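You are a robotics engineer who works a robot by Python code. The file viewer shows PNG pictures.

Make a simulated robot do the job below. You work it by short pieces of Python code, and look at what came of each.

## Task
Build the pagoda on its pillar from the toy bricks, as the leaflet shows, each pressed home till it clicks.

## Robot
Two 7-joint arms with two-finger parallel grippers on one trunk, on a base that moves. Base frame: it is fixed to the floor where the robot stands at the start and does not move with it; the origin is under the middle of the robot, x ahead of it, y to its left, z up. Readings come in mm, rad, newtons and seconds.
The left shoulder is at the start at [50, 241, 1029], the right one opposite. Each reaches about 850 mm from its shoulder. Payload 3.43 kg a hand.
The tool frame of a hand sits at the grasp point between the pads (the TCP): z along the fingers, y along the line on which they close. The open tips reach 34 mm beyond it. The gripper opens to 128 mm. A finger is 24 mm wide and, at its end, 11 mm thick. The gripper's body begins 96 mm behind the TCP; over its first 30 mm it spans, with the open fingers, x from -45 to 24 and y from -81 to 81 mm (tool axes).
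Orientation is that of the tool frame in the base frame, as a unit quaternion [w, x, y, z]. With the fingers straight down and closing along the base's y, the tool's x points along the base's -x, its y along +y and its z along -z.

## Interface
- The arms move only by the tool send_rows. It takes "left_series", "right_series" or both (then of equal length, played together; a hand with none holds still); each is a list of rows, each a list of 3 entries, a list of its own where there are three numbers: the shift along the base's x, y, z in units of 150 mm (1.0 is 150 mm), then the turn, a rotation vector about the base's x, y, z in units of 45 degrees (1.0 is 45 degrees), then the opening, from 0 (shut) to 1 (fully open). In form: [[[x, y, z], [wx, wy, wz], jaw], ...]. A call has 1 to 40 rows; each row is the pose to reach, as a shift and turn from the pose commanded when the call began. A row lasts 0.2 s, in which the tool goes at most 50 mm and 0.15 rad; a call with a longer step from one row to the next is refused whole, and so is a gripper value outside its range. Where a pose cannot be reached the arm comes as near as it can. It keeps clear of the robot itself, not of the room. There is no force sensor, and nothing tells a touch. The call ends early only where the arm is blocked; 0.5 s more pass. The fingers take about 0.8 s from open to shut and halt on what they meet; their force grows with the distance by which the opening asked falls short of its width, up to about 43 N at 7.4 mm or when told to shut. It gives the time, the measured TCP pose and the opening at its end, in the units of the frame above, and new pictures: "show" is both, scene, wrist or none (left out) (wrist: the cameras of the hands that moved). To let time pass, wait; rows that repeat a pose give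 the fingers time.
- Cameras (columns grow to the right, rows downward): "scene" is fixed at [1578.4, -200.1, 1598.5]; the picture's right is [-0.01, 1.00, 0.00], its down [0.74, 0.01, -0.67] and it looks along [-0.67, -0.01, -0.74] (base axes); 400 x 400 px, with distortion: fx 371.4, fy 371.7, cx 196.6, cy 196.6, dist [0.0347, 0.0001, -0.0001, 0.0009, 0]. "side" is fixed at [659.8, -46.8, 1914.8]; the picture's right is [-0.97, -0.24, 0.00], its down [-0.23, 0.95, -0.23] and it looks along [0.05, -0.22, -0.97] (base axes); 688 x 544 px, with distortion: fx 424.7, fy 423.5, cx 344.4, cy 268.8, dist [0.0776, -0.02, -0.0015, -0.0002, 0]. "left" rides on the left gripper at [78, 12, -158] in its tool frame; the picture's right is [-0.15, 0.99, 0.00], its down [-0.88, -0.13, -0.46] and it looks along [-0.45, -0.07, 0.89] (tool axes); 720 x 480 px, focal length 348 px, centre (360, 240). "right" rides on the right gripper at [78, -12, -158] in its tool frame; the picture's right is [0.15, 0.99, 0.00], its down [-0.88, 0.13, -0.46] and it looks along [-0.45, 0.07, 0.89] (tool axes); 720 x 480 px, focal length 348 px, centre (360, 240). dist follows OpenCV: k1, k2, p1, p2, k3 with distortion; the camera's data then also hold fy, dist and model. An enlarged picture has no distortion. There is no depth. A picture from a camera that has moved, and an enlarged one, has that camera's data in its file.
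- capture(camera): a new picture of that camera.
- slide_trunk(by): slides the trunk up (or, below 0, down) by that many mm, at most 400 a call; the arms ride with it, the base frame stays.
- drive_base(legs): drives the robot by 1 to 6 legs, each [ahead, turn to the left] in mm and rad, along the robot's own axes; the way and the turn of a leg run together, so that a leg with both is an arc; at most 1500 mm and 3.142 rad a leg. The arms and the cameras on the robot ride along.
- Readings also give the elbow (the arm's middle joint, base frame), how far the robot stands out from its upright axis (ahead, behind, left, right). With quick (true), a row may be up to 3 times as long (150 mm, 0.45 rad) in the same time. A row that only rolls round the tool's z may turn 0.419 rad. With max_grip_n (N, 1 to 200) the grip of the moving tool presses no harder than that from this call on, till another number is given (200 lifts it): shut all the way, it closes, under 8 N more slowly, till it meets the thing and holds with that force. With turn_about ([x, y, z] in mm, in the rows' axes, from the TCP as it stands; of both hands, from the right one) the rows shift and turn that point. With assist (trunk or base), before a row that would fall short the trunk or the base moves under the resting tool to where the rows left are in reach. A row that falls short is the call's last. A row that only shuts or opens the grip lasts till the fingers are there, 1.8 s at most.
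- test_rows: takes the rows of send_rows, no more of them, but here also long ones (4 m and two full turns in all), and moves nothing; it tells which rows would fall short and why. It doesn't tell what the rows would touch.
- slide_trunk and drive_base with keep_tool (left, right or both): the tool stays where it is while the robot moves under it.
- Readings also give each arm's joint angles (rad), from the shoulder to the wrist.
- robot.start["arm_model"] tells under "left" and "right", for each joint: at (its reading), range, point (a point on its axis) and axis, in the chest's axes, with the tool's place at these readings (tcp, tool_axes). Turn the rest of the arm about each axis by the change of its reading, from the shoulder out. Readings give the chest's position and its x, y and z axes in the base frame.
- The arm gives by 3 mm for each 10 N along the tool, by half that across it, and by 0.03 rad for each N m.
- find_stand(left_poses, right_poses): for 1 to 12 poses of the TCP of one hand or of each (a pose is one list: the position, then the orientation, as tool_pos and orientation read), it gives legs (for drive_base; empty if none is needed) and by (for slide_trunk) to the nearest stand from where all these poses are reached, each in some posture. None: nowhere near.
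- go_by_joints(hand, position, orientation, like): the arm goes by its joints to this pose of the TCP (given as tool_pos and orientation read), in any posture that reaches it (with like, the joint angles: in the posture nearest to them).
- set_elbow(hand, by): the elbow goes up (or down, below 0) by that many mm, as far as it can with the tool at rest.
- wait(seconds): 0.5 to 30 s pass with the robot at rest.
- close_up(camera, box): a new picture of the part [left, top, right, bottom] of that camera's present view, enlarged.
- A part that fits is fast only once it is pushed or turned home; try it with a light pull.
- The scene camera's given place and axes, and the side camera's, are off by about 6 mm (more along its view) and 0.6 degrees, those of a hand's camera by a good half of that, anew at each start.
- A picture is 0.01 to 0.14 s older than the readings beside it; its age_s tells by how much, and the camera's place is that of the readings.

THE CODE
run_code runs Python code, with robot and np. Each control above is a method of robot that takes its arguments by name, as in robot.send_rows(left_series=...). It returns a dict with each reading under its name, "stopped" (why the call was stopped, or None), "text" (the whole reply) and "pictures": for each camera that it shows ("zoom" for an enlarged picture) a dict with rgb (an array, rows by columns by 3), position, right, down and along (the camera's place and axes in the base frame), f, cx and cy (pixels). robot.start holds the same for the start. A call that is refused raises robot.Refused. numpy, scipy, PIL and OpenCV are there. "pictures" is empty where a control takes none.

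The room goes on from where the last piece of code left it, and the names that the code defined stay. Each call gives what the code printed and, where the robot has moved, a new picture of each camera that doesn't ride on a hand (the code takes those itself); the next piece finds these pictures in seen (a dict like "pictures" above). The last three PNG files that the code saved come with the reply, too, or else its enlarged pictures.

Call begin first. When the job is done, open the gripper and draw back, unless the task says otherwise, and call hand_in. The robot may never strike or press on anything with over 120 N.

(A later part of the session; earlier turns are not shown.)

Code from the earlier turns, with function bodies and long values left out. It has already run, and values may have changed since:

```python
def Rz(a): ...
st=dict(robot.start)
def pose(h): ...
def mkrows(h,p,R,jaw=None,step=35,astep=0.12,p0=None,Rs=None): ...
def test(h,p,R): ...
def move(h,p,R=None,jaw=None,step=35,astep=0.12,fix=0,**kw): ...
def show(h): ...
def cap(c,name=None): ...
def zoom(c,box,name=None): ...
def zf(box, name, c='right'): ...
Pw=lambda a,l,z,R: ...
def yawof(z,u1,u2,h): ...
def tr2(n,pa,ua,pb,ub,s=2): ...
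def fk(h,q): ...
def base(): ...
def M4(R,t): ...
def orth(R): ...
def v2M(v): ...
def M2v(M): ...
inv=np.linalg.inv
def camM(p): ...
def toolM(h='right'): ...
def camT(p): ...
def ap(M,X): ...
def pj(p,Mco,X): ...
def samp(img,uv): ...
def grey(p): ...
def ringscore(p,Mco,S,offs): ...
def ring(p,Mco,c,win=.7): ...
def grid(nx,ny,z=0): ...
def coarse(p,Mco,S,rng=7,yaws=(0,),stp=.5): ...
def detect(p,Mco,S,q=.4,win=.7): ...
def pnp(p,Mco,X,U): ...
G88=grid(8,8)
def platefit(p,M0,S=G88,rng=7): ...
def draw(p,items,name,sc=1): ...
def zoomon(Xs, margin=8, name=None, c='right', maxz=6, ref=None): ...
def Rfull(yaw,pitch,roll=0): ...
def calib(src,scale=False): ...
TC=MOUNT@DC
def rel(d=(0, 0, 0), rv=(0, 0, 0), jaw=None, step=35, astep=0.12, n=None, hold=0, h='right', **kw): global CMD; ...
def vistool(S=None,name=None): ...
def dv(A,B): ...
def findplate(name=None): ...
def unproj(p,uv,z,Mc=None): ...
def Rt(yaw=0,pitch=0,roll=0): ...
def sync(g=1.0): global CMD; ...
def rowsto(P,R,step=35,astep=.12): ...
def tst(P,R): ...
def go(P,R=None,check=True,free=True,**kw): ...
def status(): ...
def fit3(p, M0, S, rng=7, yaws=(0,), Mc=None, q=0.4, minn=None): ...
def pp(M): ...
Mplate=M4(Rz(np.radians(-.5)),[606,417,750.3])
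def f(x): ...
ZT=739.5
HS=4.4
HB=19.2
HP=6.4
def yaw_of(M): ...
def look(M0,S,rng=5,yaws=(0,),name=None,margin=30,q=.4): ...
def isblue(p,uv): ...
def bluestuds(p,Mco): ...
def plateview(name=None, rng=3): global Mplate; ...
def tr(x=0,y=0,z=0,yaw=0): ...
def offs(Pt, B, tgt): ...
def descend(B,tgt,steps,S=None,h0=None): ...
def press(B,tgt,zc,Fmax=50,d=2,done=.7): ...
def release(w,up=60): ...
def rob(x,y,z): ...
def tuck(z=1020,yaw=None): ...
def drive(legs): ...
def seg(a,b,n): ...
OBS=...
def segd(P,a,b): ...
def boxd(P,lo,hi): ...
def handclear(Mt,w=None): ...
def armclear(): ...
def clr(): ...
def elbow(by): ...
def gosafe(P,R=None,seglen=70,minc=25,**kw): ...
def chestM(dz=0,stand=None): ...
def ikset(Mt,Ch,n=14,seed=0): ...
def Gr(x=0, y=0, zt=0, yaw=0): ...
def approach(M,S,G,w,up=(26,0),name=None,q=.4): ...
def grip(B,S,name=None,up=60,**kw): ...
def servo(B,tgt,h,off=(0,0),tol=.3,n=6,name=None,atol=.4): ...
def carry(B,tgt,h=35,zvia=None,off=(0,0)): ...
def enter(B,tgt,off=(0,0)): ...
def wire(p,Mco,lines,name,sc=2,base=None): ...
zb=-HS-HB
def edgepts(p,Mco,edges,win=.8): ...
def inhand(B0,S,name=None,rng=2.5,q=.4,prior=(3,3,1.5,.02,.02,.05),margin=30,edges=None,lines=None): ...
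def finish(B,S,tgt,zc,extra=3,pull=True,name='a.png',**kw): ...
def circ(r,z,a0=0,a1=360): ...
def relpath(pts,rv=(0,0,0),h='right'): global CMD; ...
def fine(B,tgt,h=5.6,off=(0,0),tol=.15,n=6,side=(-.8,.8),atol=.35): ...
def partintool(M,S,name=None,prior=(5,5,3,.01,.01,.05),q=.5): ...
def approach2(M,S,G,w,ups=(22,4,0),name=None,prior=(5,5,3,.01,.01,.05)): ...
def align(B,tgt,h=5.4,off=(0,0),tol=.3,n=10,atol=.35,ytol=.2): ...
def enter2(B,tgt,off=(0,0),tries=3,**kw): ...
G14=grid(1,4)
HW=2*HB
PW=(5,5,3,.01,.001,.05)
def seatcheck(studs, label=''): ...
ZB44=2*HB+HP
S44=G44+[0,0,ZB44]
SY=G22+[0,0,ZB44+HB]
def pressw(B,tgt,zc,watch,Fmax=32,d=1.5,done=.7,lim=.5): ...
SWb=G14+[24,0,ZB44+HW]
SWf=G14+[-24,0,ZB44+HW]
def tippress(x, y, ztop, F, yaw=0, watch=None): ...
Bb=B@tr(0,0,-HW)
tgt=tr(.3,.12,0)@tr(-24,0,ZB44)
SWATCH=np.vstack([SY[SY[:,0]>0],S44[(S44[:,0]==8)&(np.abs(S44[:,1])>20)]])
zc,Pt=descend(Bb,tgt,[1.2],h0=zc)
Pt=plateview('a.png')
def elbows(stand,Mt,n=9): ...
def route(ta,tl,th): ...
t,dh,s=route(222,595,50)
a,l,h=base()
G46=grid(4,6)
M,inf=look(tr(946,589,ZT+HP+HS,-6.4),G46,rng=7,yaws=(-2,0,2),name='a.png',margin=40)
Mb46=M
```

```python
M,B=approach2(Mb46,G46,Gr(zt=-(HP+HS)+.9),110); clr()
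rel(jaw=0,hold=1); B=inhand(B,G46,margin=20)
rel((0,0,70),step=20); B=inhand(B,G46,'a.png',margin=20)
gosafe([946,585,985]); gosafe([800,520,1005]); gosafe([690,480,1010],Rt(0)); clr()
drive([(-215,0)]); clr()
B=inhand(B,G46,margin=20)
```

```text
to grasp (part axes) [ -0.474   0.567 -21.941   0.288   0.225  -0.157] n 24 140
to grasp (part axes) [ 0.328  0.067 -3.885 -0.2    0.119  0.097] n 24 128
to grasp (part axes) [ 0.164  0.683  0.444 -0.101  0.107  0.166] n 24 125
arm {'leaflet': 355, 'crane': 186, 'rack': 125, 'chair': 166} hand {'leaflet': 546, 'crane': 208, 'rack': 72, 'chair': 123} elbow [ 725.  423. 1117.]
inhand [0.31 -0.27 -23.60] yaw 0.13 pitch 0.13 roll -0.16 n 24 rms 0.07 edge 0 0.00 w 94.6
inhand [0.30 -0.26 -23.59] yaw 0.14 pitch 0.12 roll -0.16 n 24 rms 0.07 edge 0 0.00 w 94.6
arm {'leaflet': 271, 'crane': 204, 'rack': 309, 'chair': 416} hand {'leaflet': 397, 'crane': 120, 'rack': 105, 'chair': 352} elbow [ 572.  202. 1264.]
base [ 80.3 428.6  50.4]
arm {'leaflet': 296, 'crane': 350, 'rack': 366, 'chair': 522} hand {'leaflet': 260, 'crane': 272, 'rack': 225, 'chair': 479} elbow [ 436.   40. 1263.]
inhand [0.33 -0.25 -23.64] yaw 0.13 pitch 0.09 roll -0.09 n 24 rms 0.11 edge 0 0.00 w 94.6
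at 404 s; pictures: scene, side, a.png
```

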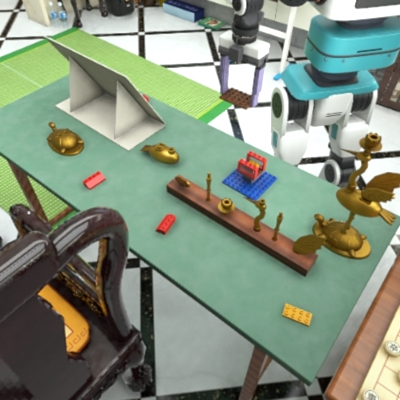

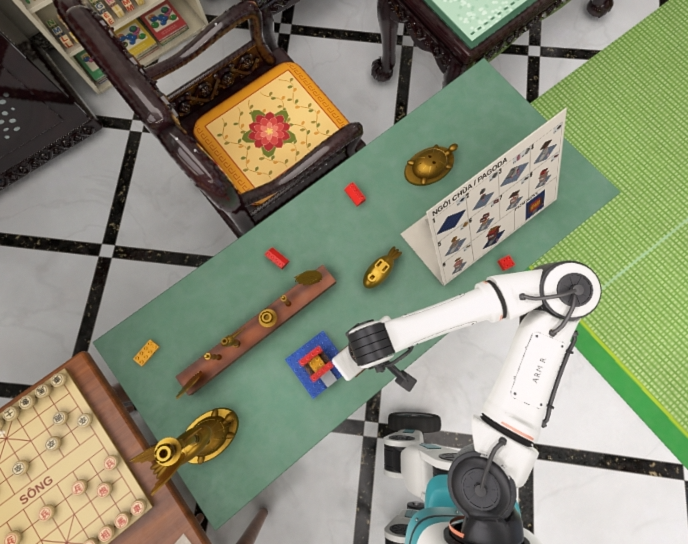

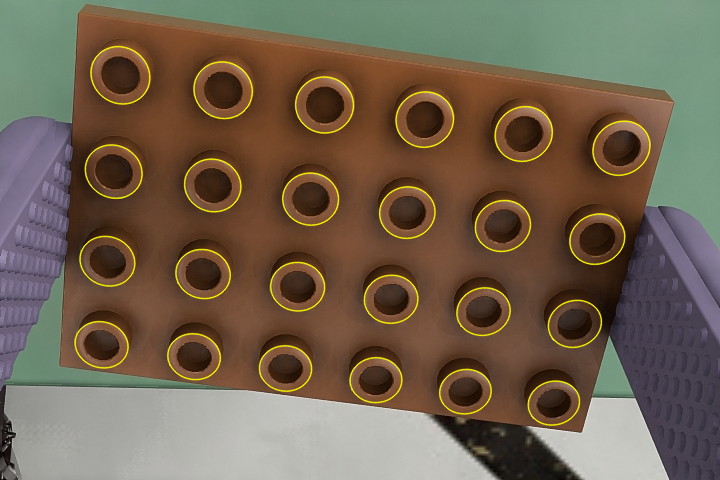

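```python
ZOOMSET=G88
def plateview(name=None,rng=3):
    global Mplate
    p=zoomon(ap(Mplate,ZOOMSET),13)
    Mco=inv(camT(p))@Mplate; S=bluestuds(p,Mco)
    Mco,sc=coarse(p,Mco,S[::max(1,len(S)//12)],rng)
    for it in range(2):
        X,U,Q=detect(p,Mco,bluestuds(p,Mco),.6); Mco,e=pnp(p,Mco,X,U)
    t=np.arange(-56,57,8.); out=np.vstack([np.c_[t,0*t+s*70,0*t-HS] for s in(-1,1)]+[np.c_[0*t+s*70,t,0*t-HS] for s in(-1,1)])
    nb=isblue(p,pj(p,Mco,out)).sum()
    if name: draw(p,[(Mco,X,(255,255,0))],name)
    if nb>2 or len(X)<8 or e>.3: 
        draw(p,[(Mco,X,(255,255,0))],'err.png'); raise RuntimeError('plate fit doubtful: outside blue %d, n %d, rms %.2f'%(nb,len(X),e))
    Mw=camT(p)@Mco
    Mplate=M4(Rz(np.radians(yaw_of(Mw))),np.r_[.5*Mplate[:2,3]+.5*Mw[:2,3],750.3])
    tilt=dv(Mw,Mplate)[3:5].round(2)
    plateview.n=(len(X),round(float(e),2),tilt.tolist()); plateview.p=p; plateview.Mco=Mco
    return TC@Mco
ZR=ZB44+HW+HP
tgt=tr(.15,.3,0)@tr(0,0,ZR)
gosafe([660,417,960],Rt(-1)); clr(); Pt=plateview('b.png',rng=6); Pt=plateview(); print(pp(Mplate),plateview.n); seatcheck(SWf,'front window'); seatcheck(SWb,'back window')
carry(B,tgt,25,960)
ZOOMSET=G88[G88[:,0]<-20]
Pt=servo(B,tgt,25,n=1,tol=.8)
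B=inhand(B,G46,margin=20)
Pt=servo(B,tgt,9,n=1,tol=.6,name='a.png')
```

```text
arm {'leaflet': 206, 'crane': 228, 'rack': 270, 'chair': 406} hand {'leaflet': 325, 'crane': 159, 'rack': 108, 'chair': 363} elbow [ 553.  137. 1210.]
[603.43 418.05 750.30] yaw -1.31 pitch 0.00 roll 0.00 (34, 0.08, [0.07, -0.05])
  seat front window n 4 mean [0.25 0.12] sd [0.05 0.01]
  seat back window n 4 mean [-0.01  0.18] sd [0.01 0.02]
arm {'leaflet': 202, 'crane': 201, 'rack': 234, 'chair': 426} hand {'leaflet': 324, 'crane': 156, 'rack': 140, 'chair': 408} elbow [ 551.  133. 1204.]
  off [-0.822  0.238 -1.573 -0.224  0.081 -0.092] (14, 0.08, [0.08, -0.06])
  off [-0.366 -0.665  0.825 -0.131  0.07  -0.071] (14, 0.08, [-0.02, -0.05])
inhand [0.35 -0.24 -23.63] yaw 0.14 pitch 0.09 roll -0.14 n 24 rms 0.11 edge 0 0.00 w 94.6
  off [-0.456 -0.76  16.874 -0.127  0.026 -0.044] (14, 0.07, [-0.07, 0.0])
  off [ 0.019  0.789  0.459 -0.219  0.139 -0.047] (14, 0.1, [0.1, -0.1])
at 411 s; pictures: scene, side, b.png, a.png
```

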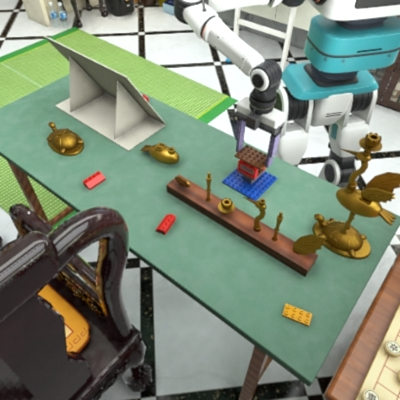

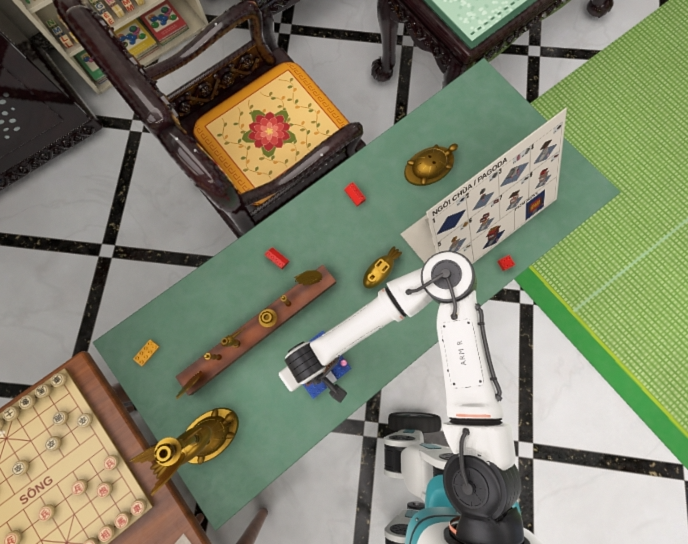

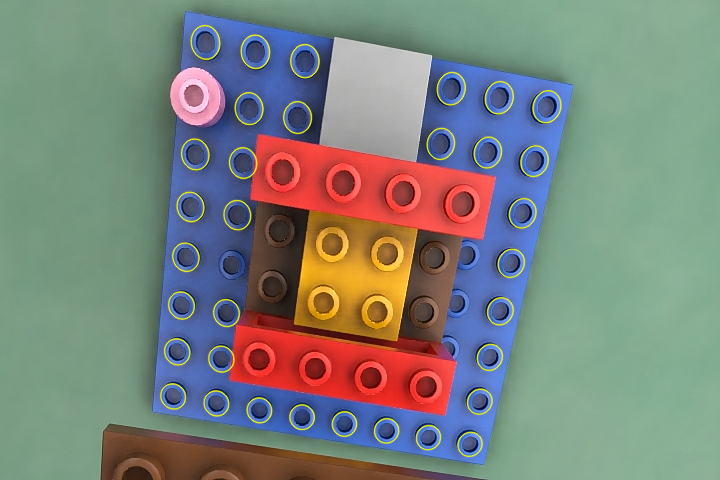

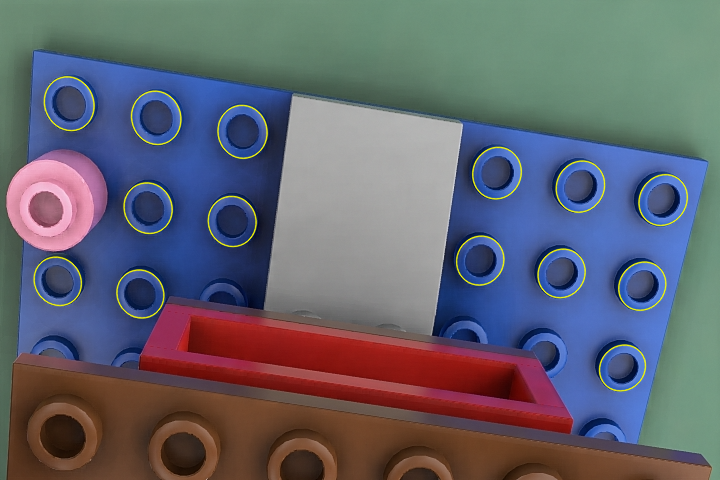

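```python
tgt=tr(.15,.22,0)@tr(0,0,ZR)
zc,Pt=enter2(B,tgt)
zc,Pt=press(B,tgt,zc,42,d=1.5)
B2=inhand(B,G46,'a.png',margin=20); print(offs(Pt,B2,tgt))
```

```text
al [-0.11  0.92  4.15 -0.25  0.06 -0.05] 14
  al [-0.13 -0.63  0.53 -0.25  0.12 -0.06] 14
  al [ 0.36 -0.35  0.37 -0.19  0.11 -0.06] 14
  al [ 0.41 -0.28  0.28 -0.18  0.04 -0.07] 14
  al [ 0.51 -0.25  0.19 -0.16  0.11 -0.06] 14
  al [-0.16  0.69 -0.85 -0.2   0.1  -0.03] 14
  al [-0.05  0.51 -0.33 -0.21  0.08 -0.05] 14
  al [ 0.06  0.4  -0.27 -0.15  0.07 -0.05] 14
  al [-0.27 -0.02  0.37 -0.17  0.1  -0.07] 14
cmd h 4.3 tool-based off [-0.336 -0.09   4.512 -0.196  0.098 -0.052] F~1 plate [603.8 418.4] (14, 0.09, [-0.1, -0.07])
cmd h 2.8 tool-based off [ 0.293 -0.161  3.65  -0.114  0.126  0.015] F~3 plate [603.6 418.8] (14, 0.09, [-0.11, -0.19])
cmd h 1.3 tool-based off [ 0.226 -0.067  3.52  -0.156  0.075  0.02 ] F~8 plate [603.5 418.9] (14, 0.1, [-0.06, -0.16])
cmd h -0.2 tool-based off [ 0.224 -0.03   3.32  -0.146  0.012  0.015] F~12 (14, 0.1, [-0.05, -0.15])
cmd h -1.7 tool-based off [ 0.189  0.078  3.25  -0.202 -0.024  0.007] F~17 (14, 0.1, [-0.01, -0.13])
cmd h -3.2 tool-based off [ 0.07   0.017  3.229 -0.162 -0.111  0.01 ] F~22 (14, 0.09, [-0.06, -0.06])
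cmd h -4.7 tool-based off [ 0.069  0.038  2.998 -0.107 -0.217  0.015] F~26 (14, 0.1, [0.04, -0.07])
cmd h -6.2 tool-based off [ 0.234 -0.006  2.792 -0.072 -0.137  0.011] F~30 (14, 0.08, [0.01, -0.16])
cmd h -7.7 tool-based off [ 0.157  0.071  0.333 -0.211 -0.13   0.005] F~27 (14, 0.09, [-0.08, -0.04])
inhand [0.35 -0.24 -23.64] yaw 0.14 pitch 0.07 roll -0.15 n 24 rms 0.10 edge 0 0.00 w 94.6
[ 0.166  0.065  0.318 -0.222 -0.152 -0.001]
at 418 s; pictures: scene, side, a.png
```

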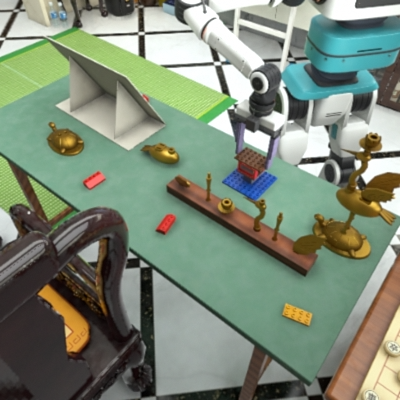

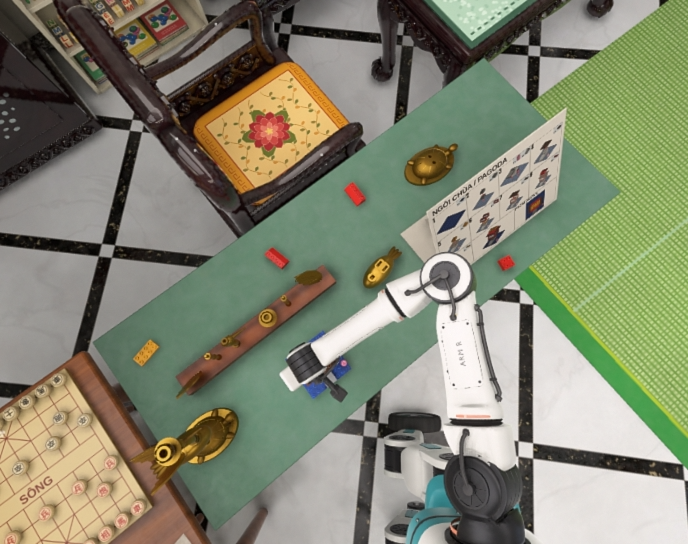

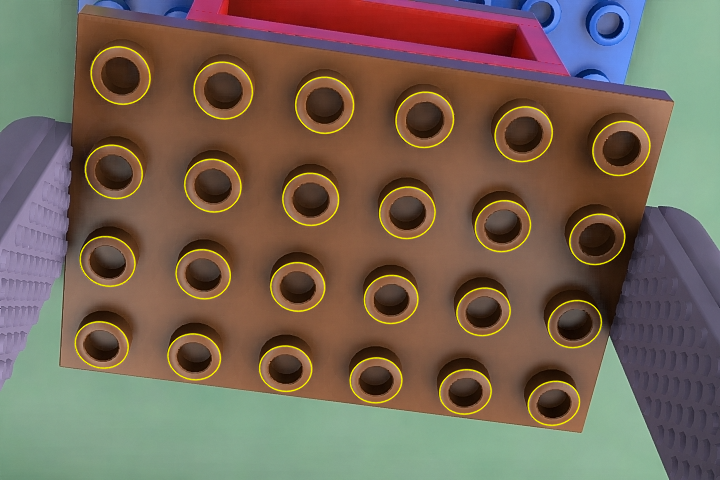

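```python
zc,Pt=descend(B,tgt,[2],h0=zc)
B2=finish(B,G46,tgt,zc,extra=2,name=None,margin=20)
release(112,60)
ZOOMSET=G88
S46=G46+[0,0,ZR]
gosafe([640,418,945]); Pt=plateview('a.png'); seatcheck(S46,'roof')
Mr,inf=fit3(plateview.p,Mplate@tr(0,0,ZR),G46,2,Mc=Mplate@inv(plateview.Mco)); Mf,e_=pnp(plateview.p,inf['Mco'],inf['X'],inf['U']); print('roof free',dv(inv(plateview.Mco)@Mf,tr(0,0,ZR)),inf['n'],e_)
```

```text
cmd h -9.7 tool-based off [ 0.124 -0.002  0.063 -0.049 -0.174  0.01 ] F~33 plate [604.5 417.6] (14, 0.11, [-0.02, -0.12])
cmd h -11.7 tool-based off [ 0.168  0.038  0.019 -0.071 -0.139  0.004] F~39 plate [604.5 418. ] (14, 0.11, [-0.03, -0.15])
inhand [0.35 -0.25 -23.64] yaw 0.14 pitch 0.08 roll -0.14 n 24 rms 0.10 edge 0 0.00 w 94.6
pressed [ 0.175  0.03   0.009 -0.077 -0.157  0.   ]
unloaded [ 0.311  0.13   0.06  -0.177 -0.016  0.01 ]
pulled 2.5 [ 0.21   0.157  0.115 -0.195 -0.074  0.01 ]
  seat roof n 24 mean [1.14 0.03] sd [0.06 0.04]
roof free [ 1.205  0.056 -0.345 -0.077  0.442  0.031] 24 0.05966343453934521
at 424 s; pictures: scene, side, a.png
```

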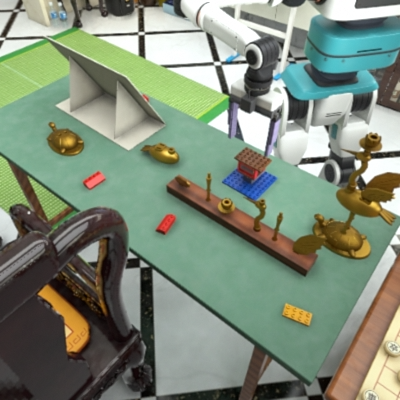

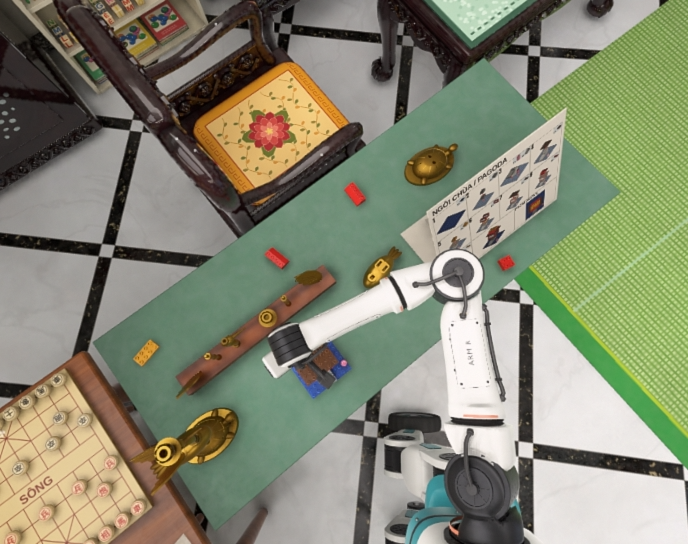

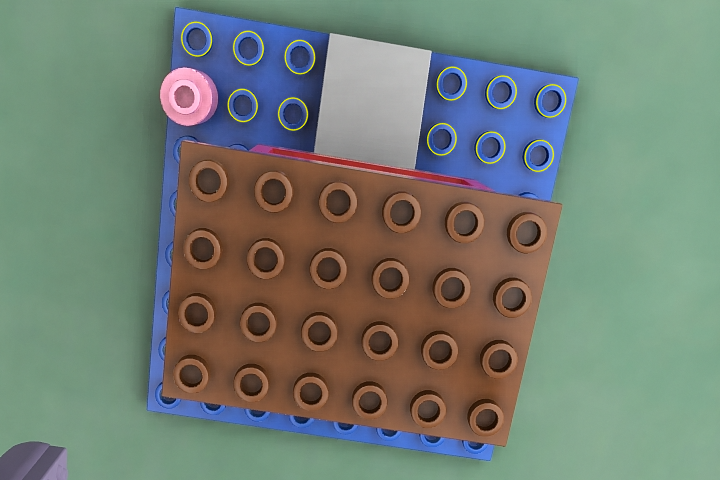

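```python
def towerfit(studs,Z0,label=''):
    p=plateview.p; Mco=plateview.Mco@Z0
    Mco,sc=coarse(p,Mco,studs[:12],1.6,(0,),.4)
    for it in range(2):
        X,U,Q=detect(p,Mco,studs,.55); Mco,e=pnp(p,Mco,X,U)
    d=dv(inv(plateview.Mco)@Mco,Z0); print(label,'vs nominal',d,'n',len(X),'rms %.2f'%e,'plate',plateview.n); return inv(plateview.Mco)@Mco
def towerview(studs,Z0,name=None,label=''):
    global ZOOMSET
    ZOOMSET=np.vstack([G88,ap(Z0,studs)]); plateview(name); ZOOMSET=G88
    return towerfit(studs,Z0,label)
gosafe([600,418,945]); Za=towerview(G46,tr(0,0,ZR),'a.png','roof from front')
gosafe([605,420,945],Rt(-91)); Zb=towerview(G46,tr(0,0,ZR),'b.png','roof from left')
```

```text
roof from front vs nominal [ 0.071  0.207  0.429 -0.062 -0.173  0.037] n 24 rms 0.05 plate (14, 0.06, [-0.18, 0.15])
roof from left vs nominal [ 0.144  0.353  0.189 -0.358 -0.063  0.021] n 24 rms 0.04 plate (16, 0.04, [-0.03, 0.08])
at 429 s; pictures: scene, side, a.png, b.png
```

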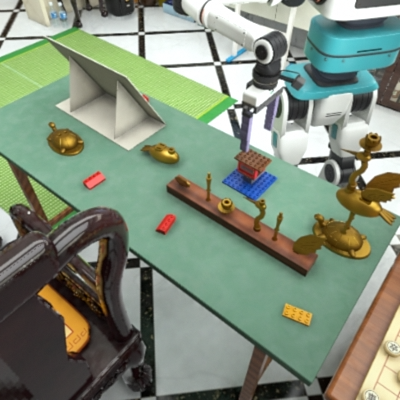

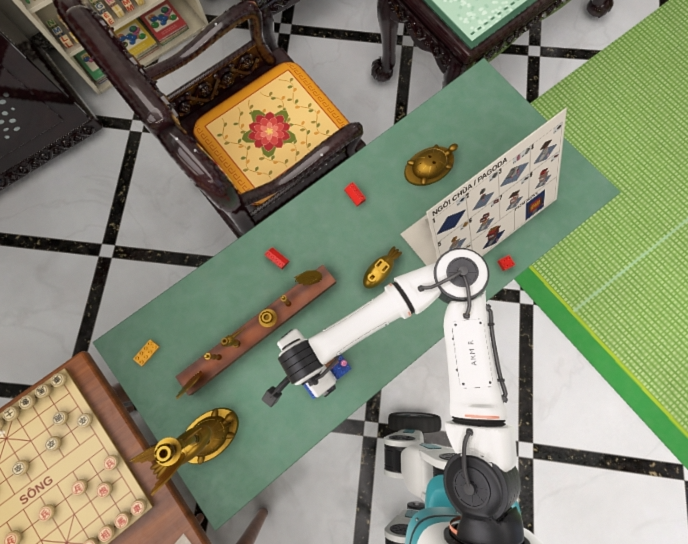

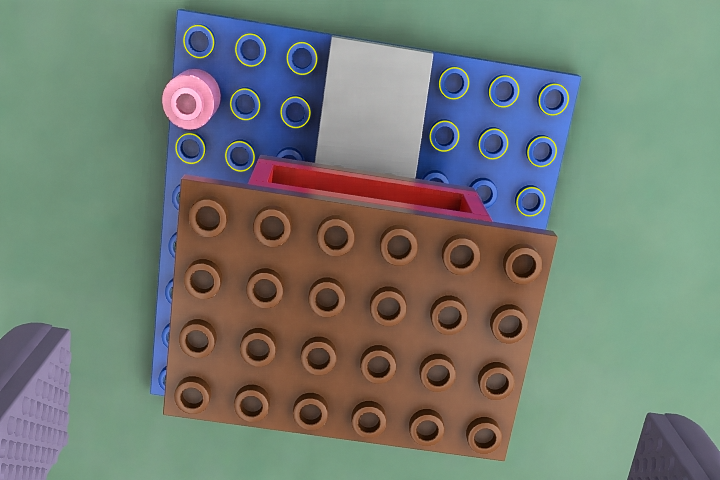

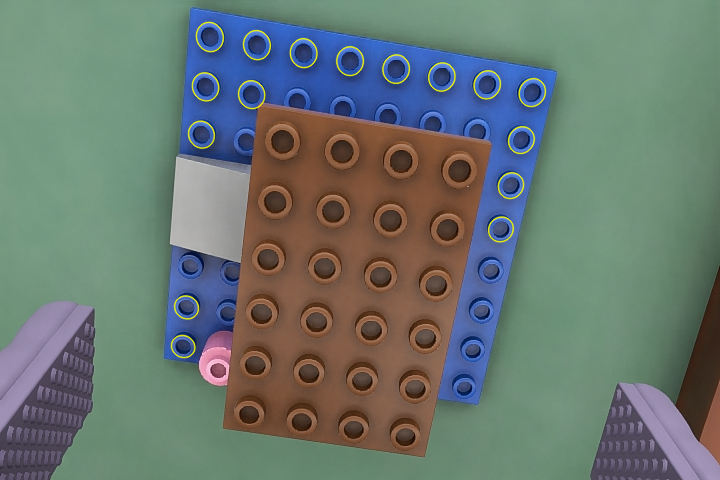

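```python
gosafe([605,418,1000],Rt(-20)); gosafe(rob(290,-320,1010),Rt(base()[2]-40)); clr()
t,dh,s=route(222,393,35.5); print(t,dh,s)
drive([(t,0),(0,dh)]); clr()
a,l,h=base(); drive([(s-200,0)]); clr()
a,l,h=base(); print(np.degrees(np.arctan2(393-l,222-a)),np.hypot(393-l,222-a))
drive([(np.hypot(393-l,222-a)-3,0)]); clr()
```

```text
arm {'leaflet': 202, 'crane': 248, 'rack': 359, 'chair': 500} hand {'leaflet': 386, 'crane': 170, 'rack': 252, 'chair': 507} elbow [ 568.  155. 1201.]
-433.3958340554784 -14.862990191999359 514.0634523049372
base [-197.1   94.1   35.5]
arm {'leaflet': 451, 'crane': 745, 'rack': 677, 'chair': 879} hand {'leaflet': 386, 'crane': 684, 'rack': 569, 'chair': 817} elbow [ 200. -294. 1199.]
base [ 56.7 273.2  35.5]
arm {'leaflet': 238, 'crane': 489, 'rack': 448, 'chair': 603} hand {'leaflet': 196, 'crane': 416, 'rack': 304, 'chair': 548} elbow [ 456. -115. 1196.]
35.93969675136931 204.18473844733398
base [219.2 391.2  35.3]
arm {'leaflet': 138, 'crane': 356, 'rack': 332, 'chair': 448} hand {'leaflet': 215, 'crane': 283, 'rack': 141, 'chair': 390} elbow [ 618.    3. 1197.]
at 442 s; pictures: scene, side
```

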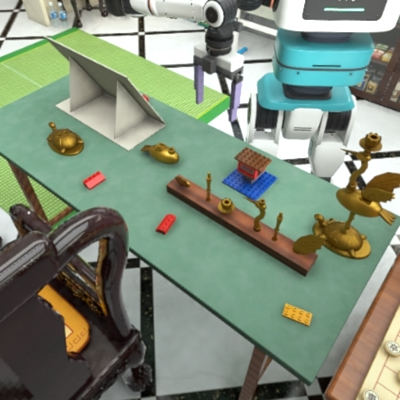

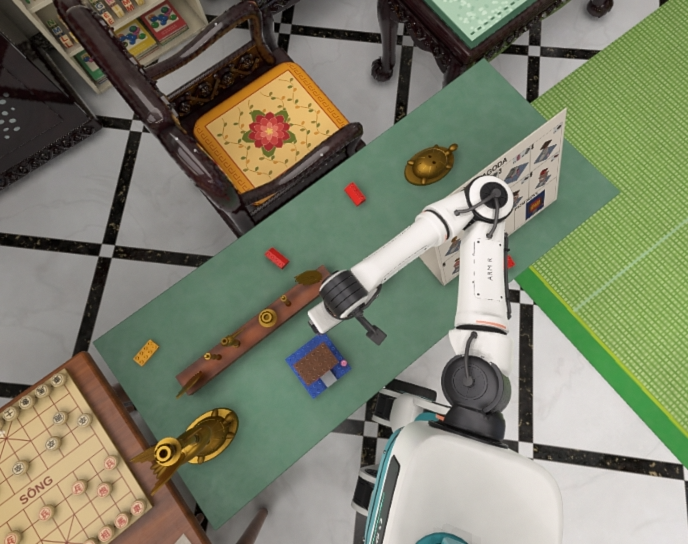

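```python
rel(jaw=78/128,hold=2)
gosafe([760,300,1000],Rt(-40)); gosafe([903,328,980],Rt(-78)); clr()
gosafe([903,328,870],Rt(-78)); clr(); status()
M,inf=look(tr(905,335,ZT+HB+HS,-78),G14,rng=7,yaws=(-3,0,3),margin=40); print(pp(M),inf['n'],inf['rms']); Ms2=M
def slopelines(s): return [[(-s*7.7,-31.7,-HS),(-s*7.7,31.7,-HS),(s*8,31.7,-HS),(s*23.7,31.7,zb+6.4),(s*23.7,-31.7,zb+6.4),(s*8,-31.7,-HS),(-s*7.7,-31.7,-HS)],[(-s*7.7,-31.7,zb),(-s*7.7,31.7,zb)] if s>0 else [(s*23.7,-31.7,zb),(s*23.7,31.7,zb)]]
wire(inf['p'],inf['Mco'],slopelines(1),'a.png')
Gs=Gr(x=6.5,zt=-(HB+HS)+6.7)
print(tst((M@Gs)[:3,3],(M@Gs)[:3,:3]),handclear(M@Gs,78))
```

```text
arm {'leaflet': 113, 'crane': 401, 'rack': 278, 'chair': 242} hand {'leaflet': 293, 'crane': 324, 'rack': 105, 'chair': 96} elbow [ 689.  123. 1157.]
arm {'leaflet': 88, 'crane': 375, 'rack': 196, 'chair': 156} hand {'leaflet': 285, 'crane': 311, 'rack': 43, 'chair': 66} elbow [ 680.  128. 1120.]
cmd [902.897 327.723 869.865] read-cmd [-0.585 -1.568 -0.765 -0.183  0.067  0.132] w 77.5 j [1.007, 0.946, -1.002, 1.216, -1.902, 1.55, -0.983] elbow [ 680.  128. 1120.] chest z 1214.8
[907.31 335.16 763.10] yaw -78.17 pitch 0.00 roll 0.00 4 0.27
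every row is in reach {'leaflet': 295, 'crane': 316, 'rack': 35, 'chair': 60}
at 450 s; pictures: scene, side, a.png
```

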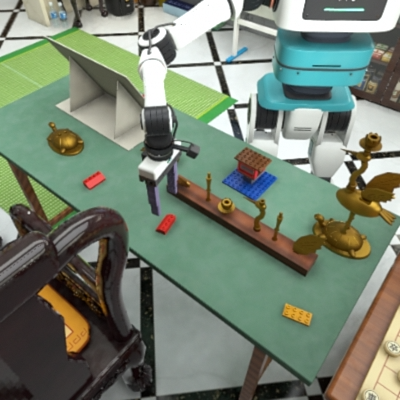

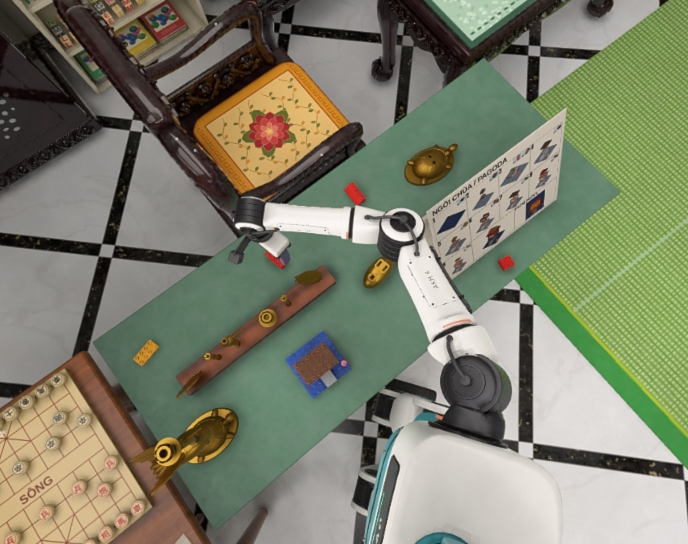

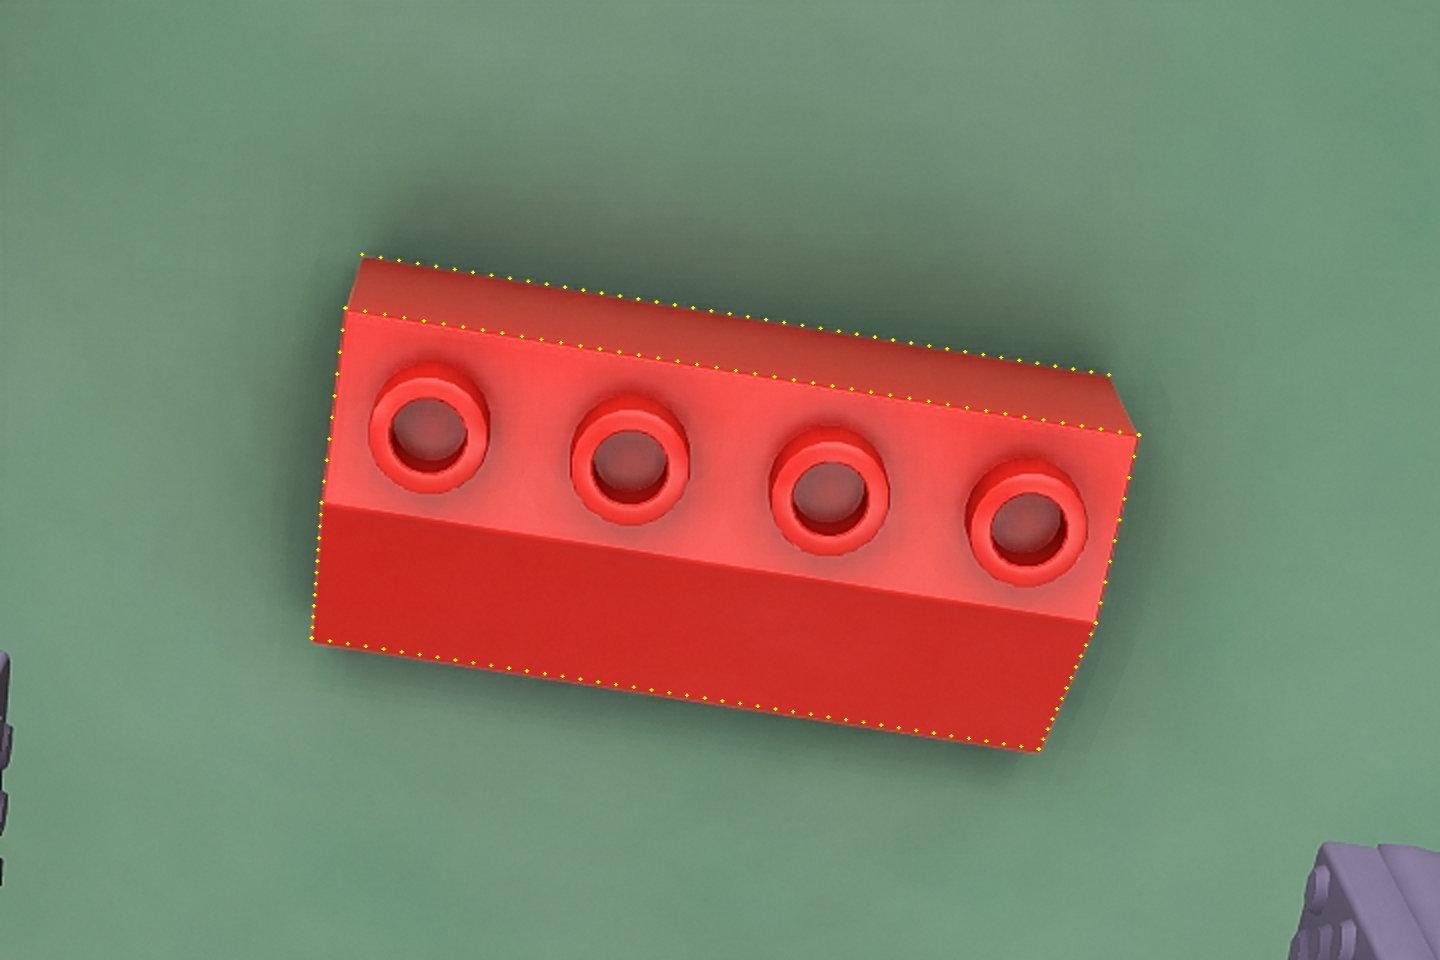

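```python
M,B=approach2(Ms2,G14,Gs,78,ups=(26,0),prior=PW); clr()
B0=inhand(B,G14,prior=PW,margin=35)
ES=lambda s:[[(-s*7.7,-26,zb),(-s*7.7,26,zb)],[(s*23.7,-26,zb+7.2),(s*23.7,26,zb+7.2)]] if s>0 else [[(7.7,-26,-HS),(7.7,26,-HS)],[(-23.7,-26,zb),(-23.7,26,zb)]]
Be=inhand(B0,G14,prior=(5,5,3,.01,.03,.05),edges=ES(1))
rel(jaw=0,hold=1); B=inhand(B0,G14,prior=PW,margin=35)
rel((0,0,70),step=20); B=inhand(B,G14,prior=PW,margin=35); Be2=inhand(B,G14,'a.png',prior=(5,5,3,.01,.03,.05),edges=ES(1),lines=slopelines(1))
gosafe([905,328,985]); gosafe([760,320,1000],Rt(-40)); gosafe([680,380,1000],Rt(0)); clr()
drive([(-110,0)]); clr()
```

```text
to grasp (part axes) [ -0.283  -1.096 -25.404   0.008   0.169  -0.343] n 4 88
to grasp (part axes) [ 0.465  0.165 -0.054  0.163  0.175  0.319] n 4 90
arm {'leaflet': 90, 'crane': 369, 'rack': 130, 'chair': 104} hand {'leaflet': 295, 'crane': 316, 'rack': 35, 'chair': 61} elbow [ 676.  153. 1087.]
inhand [-6.08 0.19 -17.18] yaw 0.29 pitch 0.17 roll 0.12 n 4 rms 0.06 edge 0 0.00 w 77.5
inhand [-6.00 0.20 -17.35] yaw 0.38 pitch -0.07 roll 0.36 n 4 rms 0.11 edge 68 0.47 w 77.5
inhand [-6.12 -0.34 -16.82] yaw 0.26 pitch 0.17 roll 0.16 n 4 rms 0.11 edge 0 0.00 w 62.5
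inhand [-6.15 -0.33 -16.81] yaw 0.26 pitch 0.17 roll 0.20 n 4 rms 0.14 edge 0 0.00 w 62.5
inhand [-6.08 -0.33 -16.98] yaw 0.34 pitch -0.12 roll 0.41 n 4 rms 0.12 edge 68 0.31 w 62.5
arm {'leaflet': 95, 'crane': 282, 'rack': 290, 'chair': 397} hand {'leaflet': 298, 'crane': 206, 'rack': 110, 'chair': 357} elbow [ 675.   89. 1154.]
base [128.4 327.2  35.1]
arm {'leaflet': 116, 'crane': 341, 'rack': 339, 'chair': 482} hand {'leaflet': 245, 'crane': 268, 'rack': 189, 'chair': 442} elbow [ 586.   25. 1156.]
at 463 s; pictures: scene, side, a.png
```

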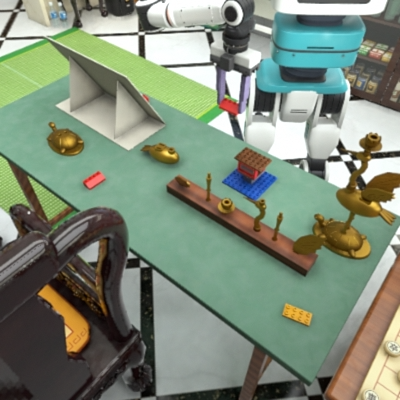

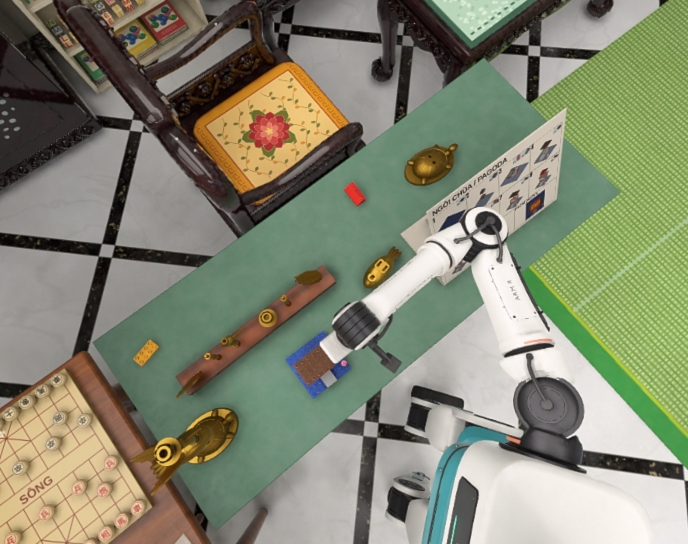

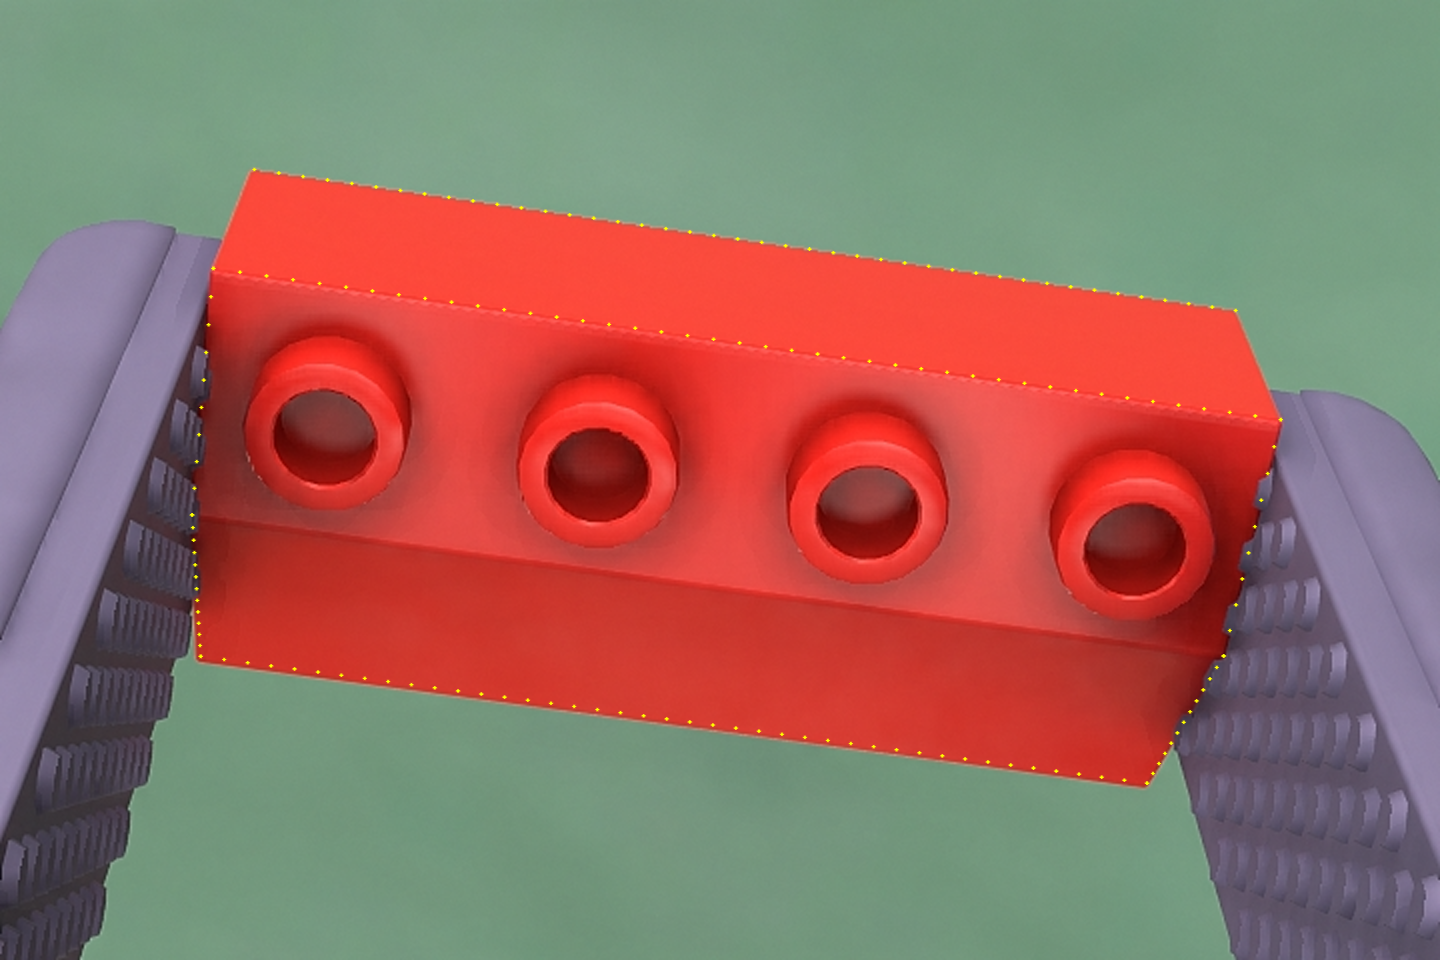

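```python
HELD=None   # (B, lo, hi) box of the held part
TOP=ap(tr(.12,.28,ZR+.15),G46)
def hits(o,P,lo,hi):
    d=P-o; t1=(np.array(lo)-o)/d; t2=(np.array(hi)-o)/d
    tn=np.minimum(t1,t2).max(1); tf=np.maximum(t1,t2).min(1); return (tn<tf)&(tn<.999)&(tf>0)
BUILT=[]
def visible(Mco,S):
    th=np.linspace(0,2*np.pi,8,endpoint=False); Uc=np.c_[np.cos(th),np.sin(th),0*th]*5.; out=[]; w=st['right_width']/2; o=TC[:3,3]
    for s in S:
        P=ap(TC@Mco,s+Uc); bad=hits(o,P,[-12.5,w-.5,-96],[12.5,w+13,34])|hits(o,P,[-12.5,-w-13,-96],[12.5,-w+.5,34])|hits(o,P,[-45,-81,-126],[24,81,-96])
        if HELD is not None: Bi=inv(HELD[0]); bad|=hits(ap(Bi,o)[0],ap(Bi,P),HELD[1],HELD[2])
        for lo,hi in BUILT: bad|=hits(inv(Mco)[:3,3],s+Uc,lo,hi)
        if bad.sum()<=1: out.append(s)
    return np.array(out).reshape(-1,3)
def plateview(name=None,rng=3):
    global Mplate
    p=zoomon(ap(Mplate,ZOOMSET),13)
    Mco=inv(camT(p))@Mplate; S=bluestuds(p,Mco)
    Mco,sc=coarse(p,Mco,S[::max(1,len(S)//12)],rng)
    for it in range(3):
        X,U,Q=detect(p,Mco,bluestuds(p,Mco),.6); nbl=len(X)
        X2,U2,Q2=detect(p,Mco,visible(Mco,TOP),.55,win=1. if it==0 else .7)
        if len(X2): X=np.vstack([X,X2]);U=np.vstack([U,U2])
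        Mco,e=pnp(p,Mco,X,U)
    t=np.arange(-56,57,8.); out=np.vstack([np.c_[t,0*t+s*70,0*t-HS] for s in(-1,1)]+[np.c_[0*t+s*70,t,0*t-HS] for s in(-1,1)])
    nb=isblue(p,pj(p,Mco,out)).sum()
    if name: draw(p,[(Mco,X,(255,255,0))],name)
    if nb>2 or len(X)<8 or e>.6: 
        draw(p,[(Mco,X,(255,255,0))],'err.png'); raise RuntimeError('plate fit doubtful: outside blue %d, n %d, rms %.2f'%(nb,len(X),e))
    Mw=camT(p)@Mco
    Mplate=M4(Rz(np.radians(yaw_of(Mw))),np.r_[.5*Mplate[:2,3]+.5*Mw[:2,3],750.3])
    tilt=dv(Mw,Mplate)[3:5].round(2)
    plateview.n=(nbl,len(X2),round(float(e),2),tilt.tolist()); plateview.p=p; plateview.Mco=Mco
    return TC@Mco
HELD=(B,[-8,-32,zb],[24,32,0])
ZOOMSET=np.vstack([G88[G88[:,0]<-20],TOP])
tgt=tr(.12,.28,.15)@tr(8,0,ZR+HB)
gosafe([620,417,960],Rt(-1)); Pt=plateview('b.png',rng=6); Pt=plateview(); print(pp(Mplate),plateview.n)
carry(B,tgt,25,960)
Pt=servo(B,tgt,25,n=1,tol=.8)
B=inhand(B,G14,prior=PW,margin=35)
Pt=servo(B,tgt,9,n=1,tol=.6,name='a.png')
```

```text
[603.86 417.49 750.30] yaw -1.30 pitch 0.00 roll 0.00 (11, 24, 0.09, [-0.07, 0.17])
arm {'leaflet': 106, 'crane': 206, 'rack': 233, 'chair': 417} hand {'leaflet': 323, 'crane': 156, 'rack': 130, 'chair': 394} elbow [ 599.  117. 1110.]
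  off [ 0.605 -0.862 -0.308 -0.016 -0.354 -0.109] (14, 13, 0.11, [-0.05, 0.12])
  off [ 0.123 -0.461 -0.108  0.013  0.316 -0.151] (14, 12, 0.13, [-0.0, 0.18])
inhand [-6.10 -0.29 -16.86] yaw 0.21 pitch 0.17 roll 0.05 n 4 rms 0.07 edge 0 0.00 w 62.5
  off [ 0.167 -0.424 15.79  -0.131  0.324 -0.198] (14, 12, 0.11, [-0.01, 0.17])
  off [-0.385  0.432 -0.315  0.202 -0.012  0.343] (14, 12, 0.11, [-0.09, 0.21])
at 469 s; pictures: scene, side, b.png, a.png
```

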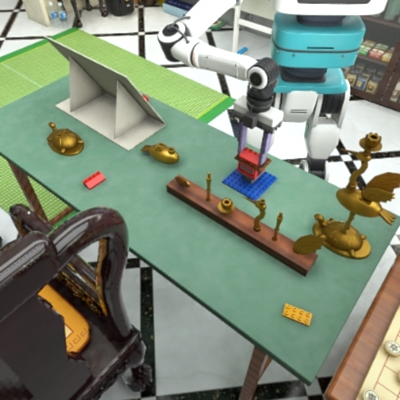

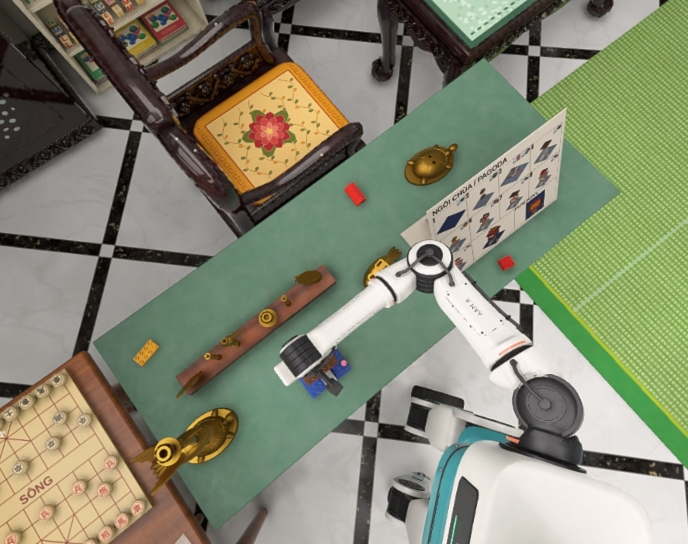

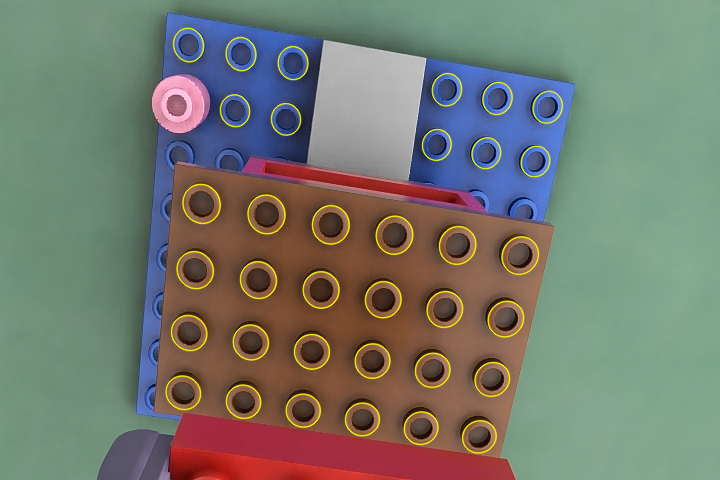

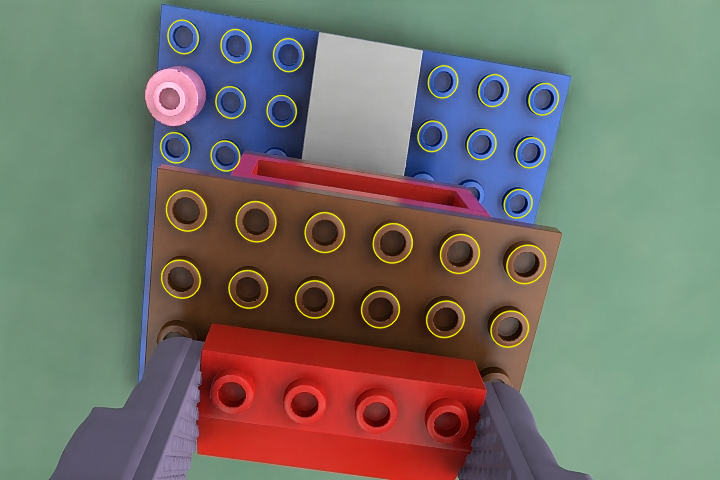

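```python
def presst(B,tgt,zc,Fmax=42,d=1.5,done=.7):
    while True:
        r=rel((0,0,-d),step=4); zc-=d
        Pt=plateview(); o=offs(Pt,B,tgt); F=(o[2]-zc)/.3
        print('cmd h %.1f'%zc,'off',o,'F~%.0f'%F,plateview.n)
        if r.get('stopped') or F>Fmax or o[2]<done or np.abs(plateview.n[3]).max()>1 or plateview.n[2]>.45: break
    return zc,Pt
zc,Pt=enter2(B,tgt)
zc,Pt=presst(B,tgt,zc)
B2=inhand(B,G14,'a.png',prior=(5,5,3,.01,.03,.05),edges=ES(1),lines=slopelines(1)); print(offs(Pt,B2,tgt))
```

```text
al [-0.38  0.43  3.29  0.19 -0.01  0.34] 14
  al [-0.16  0.18  0.81  0.17 -0.02  0.31] 14
  al [-0.37  0.44  0.45 -0.16 -0.32 -0.18] 14
  al [-0.22  0.45 -0.08 -0.15  0.2  -0.15] 13
  al [-0.25  0.43 -0.01 -0.18  0.12 -0.13] 14
  al [ 0.47 -0.28  0.15 -0.16  0.11 -0.15] 14
  al [ 0.26 -0.08  0.04 -0.18  0.11 -0.16] 14
cmd h 3.9 tool-based off [ 0.301  0.001  4.097 -0.173  0.111 -0.149] F~1 plate [603.9 417.8] (14, 12, 0.11, [-0.03, 0.15])
cmd h 2.4 tool-based off [ 0.143  0.069  3.654 -0.159  0.08  -0.071] F~4 plate [603.8 418. ] (14, 12, 0.1, [-0.04, 0.16])
cmd h 0.9 tool-based off [ 0.115  0.062  3.477 -0.142 -0.007 -0.069] F~8 plate [603.7 417.9] (14, 12, 0.11, [-0.18, 0.17])
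cmd h -0.6 off [ 0.108  0.054  3.325 -0.143 -0.046 -0.073] F~13 (13, 12, 0.1, [-0.19, 0.19])
cmd h -2.1 off [ 0.074  0.066  3.266 -0.131 -0.094 -0.059] F~18 (14, 12, 0.11, [-0.21, 0.22])
cmd h -3.6 off [ 0.038  0.086  3.189 -0.182 -0.176 -0.064] F~22 (14, 12, 0.11, [-0.17, 0.26])
cmd h -5.1 off [-0.03   0.099  3.106 -0.201 -0.333 -0.065] F~27 (14, 12, 0.12, [-0.03, 0.36])
cmd h -6.6 off [-0.123  0.054  2.898 -0.106 -0.561 -0.071] F~32 (14, 12, 0.12, [-0.1, 0.48])
cmd h -8.1 off [-0.147  0.046  2.791 -0.072 -0.617 -0.073] F~36 (14, 12, 0.11, [-0.1, 0.51])
cmd h -9.6 off [-0.122  0.051  0.177 -0.124 -0.608 -0.068] F~32 (14, 12, 0.12, [-0.06, 0.49])
inhand [-6.08 -0.31 -16.91] yaw 0.27 pitch -0.05 roll 0.20 n 4 rms 0.09 edge 68 0.28 w 62.5
[-0.097  0.037  0.126  0.021 -0.83  -0.008]
at 475 s; pictures: scene, side, a.png
```

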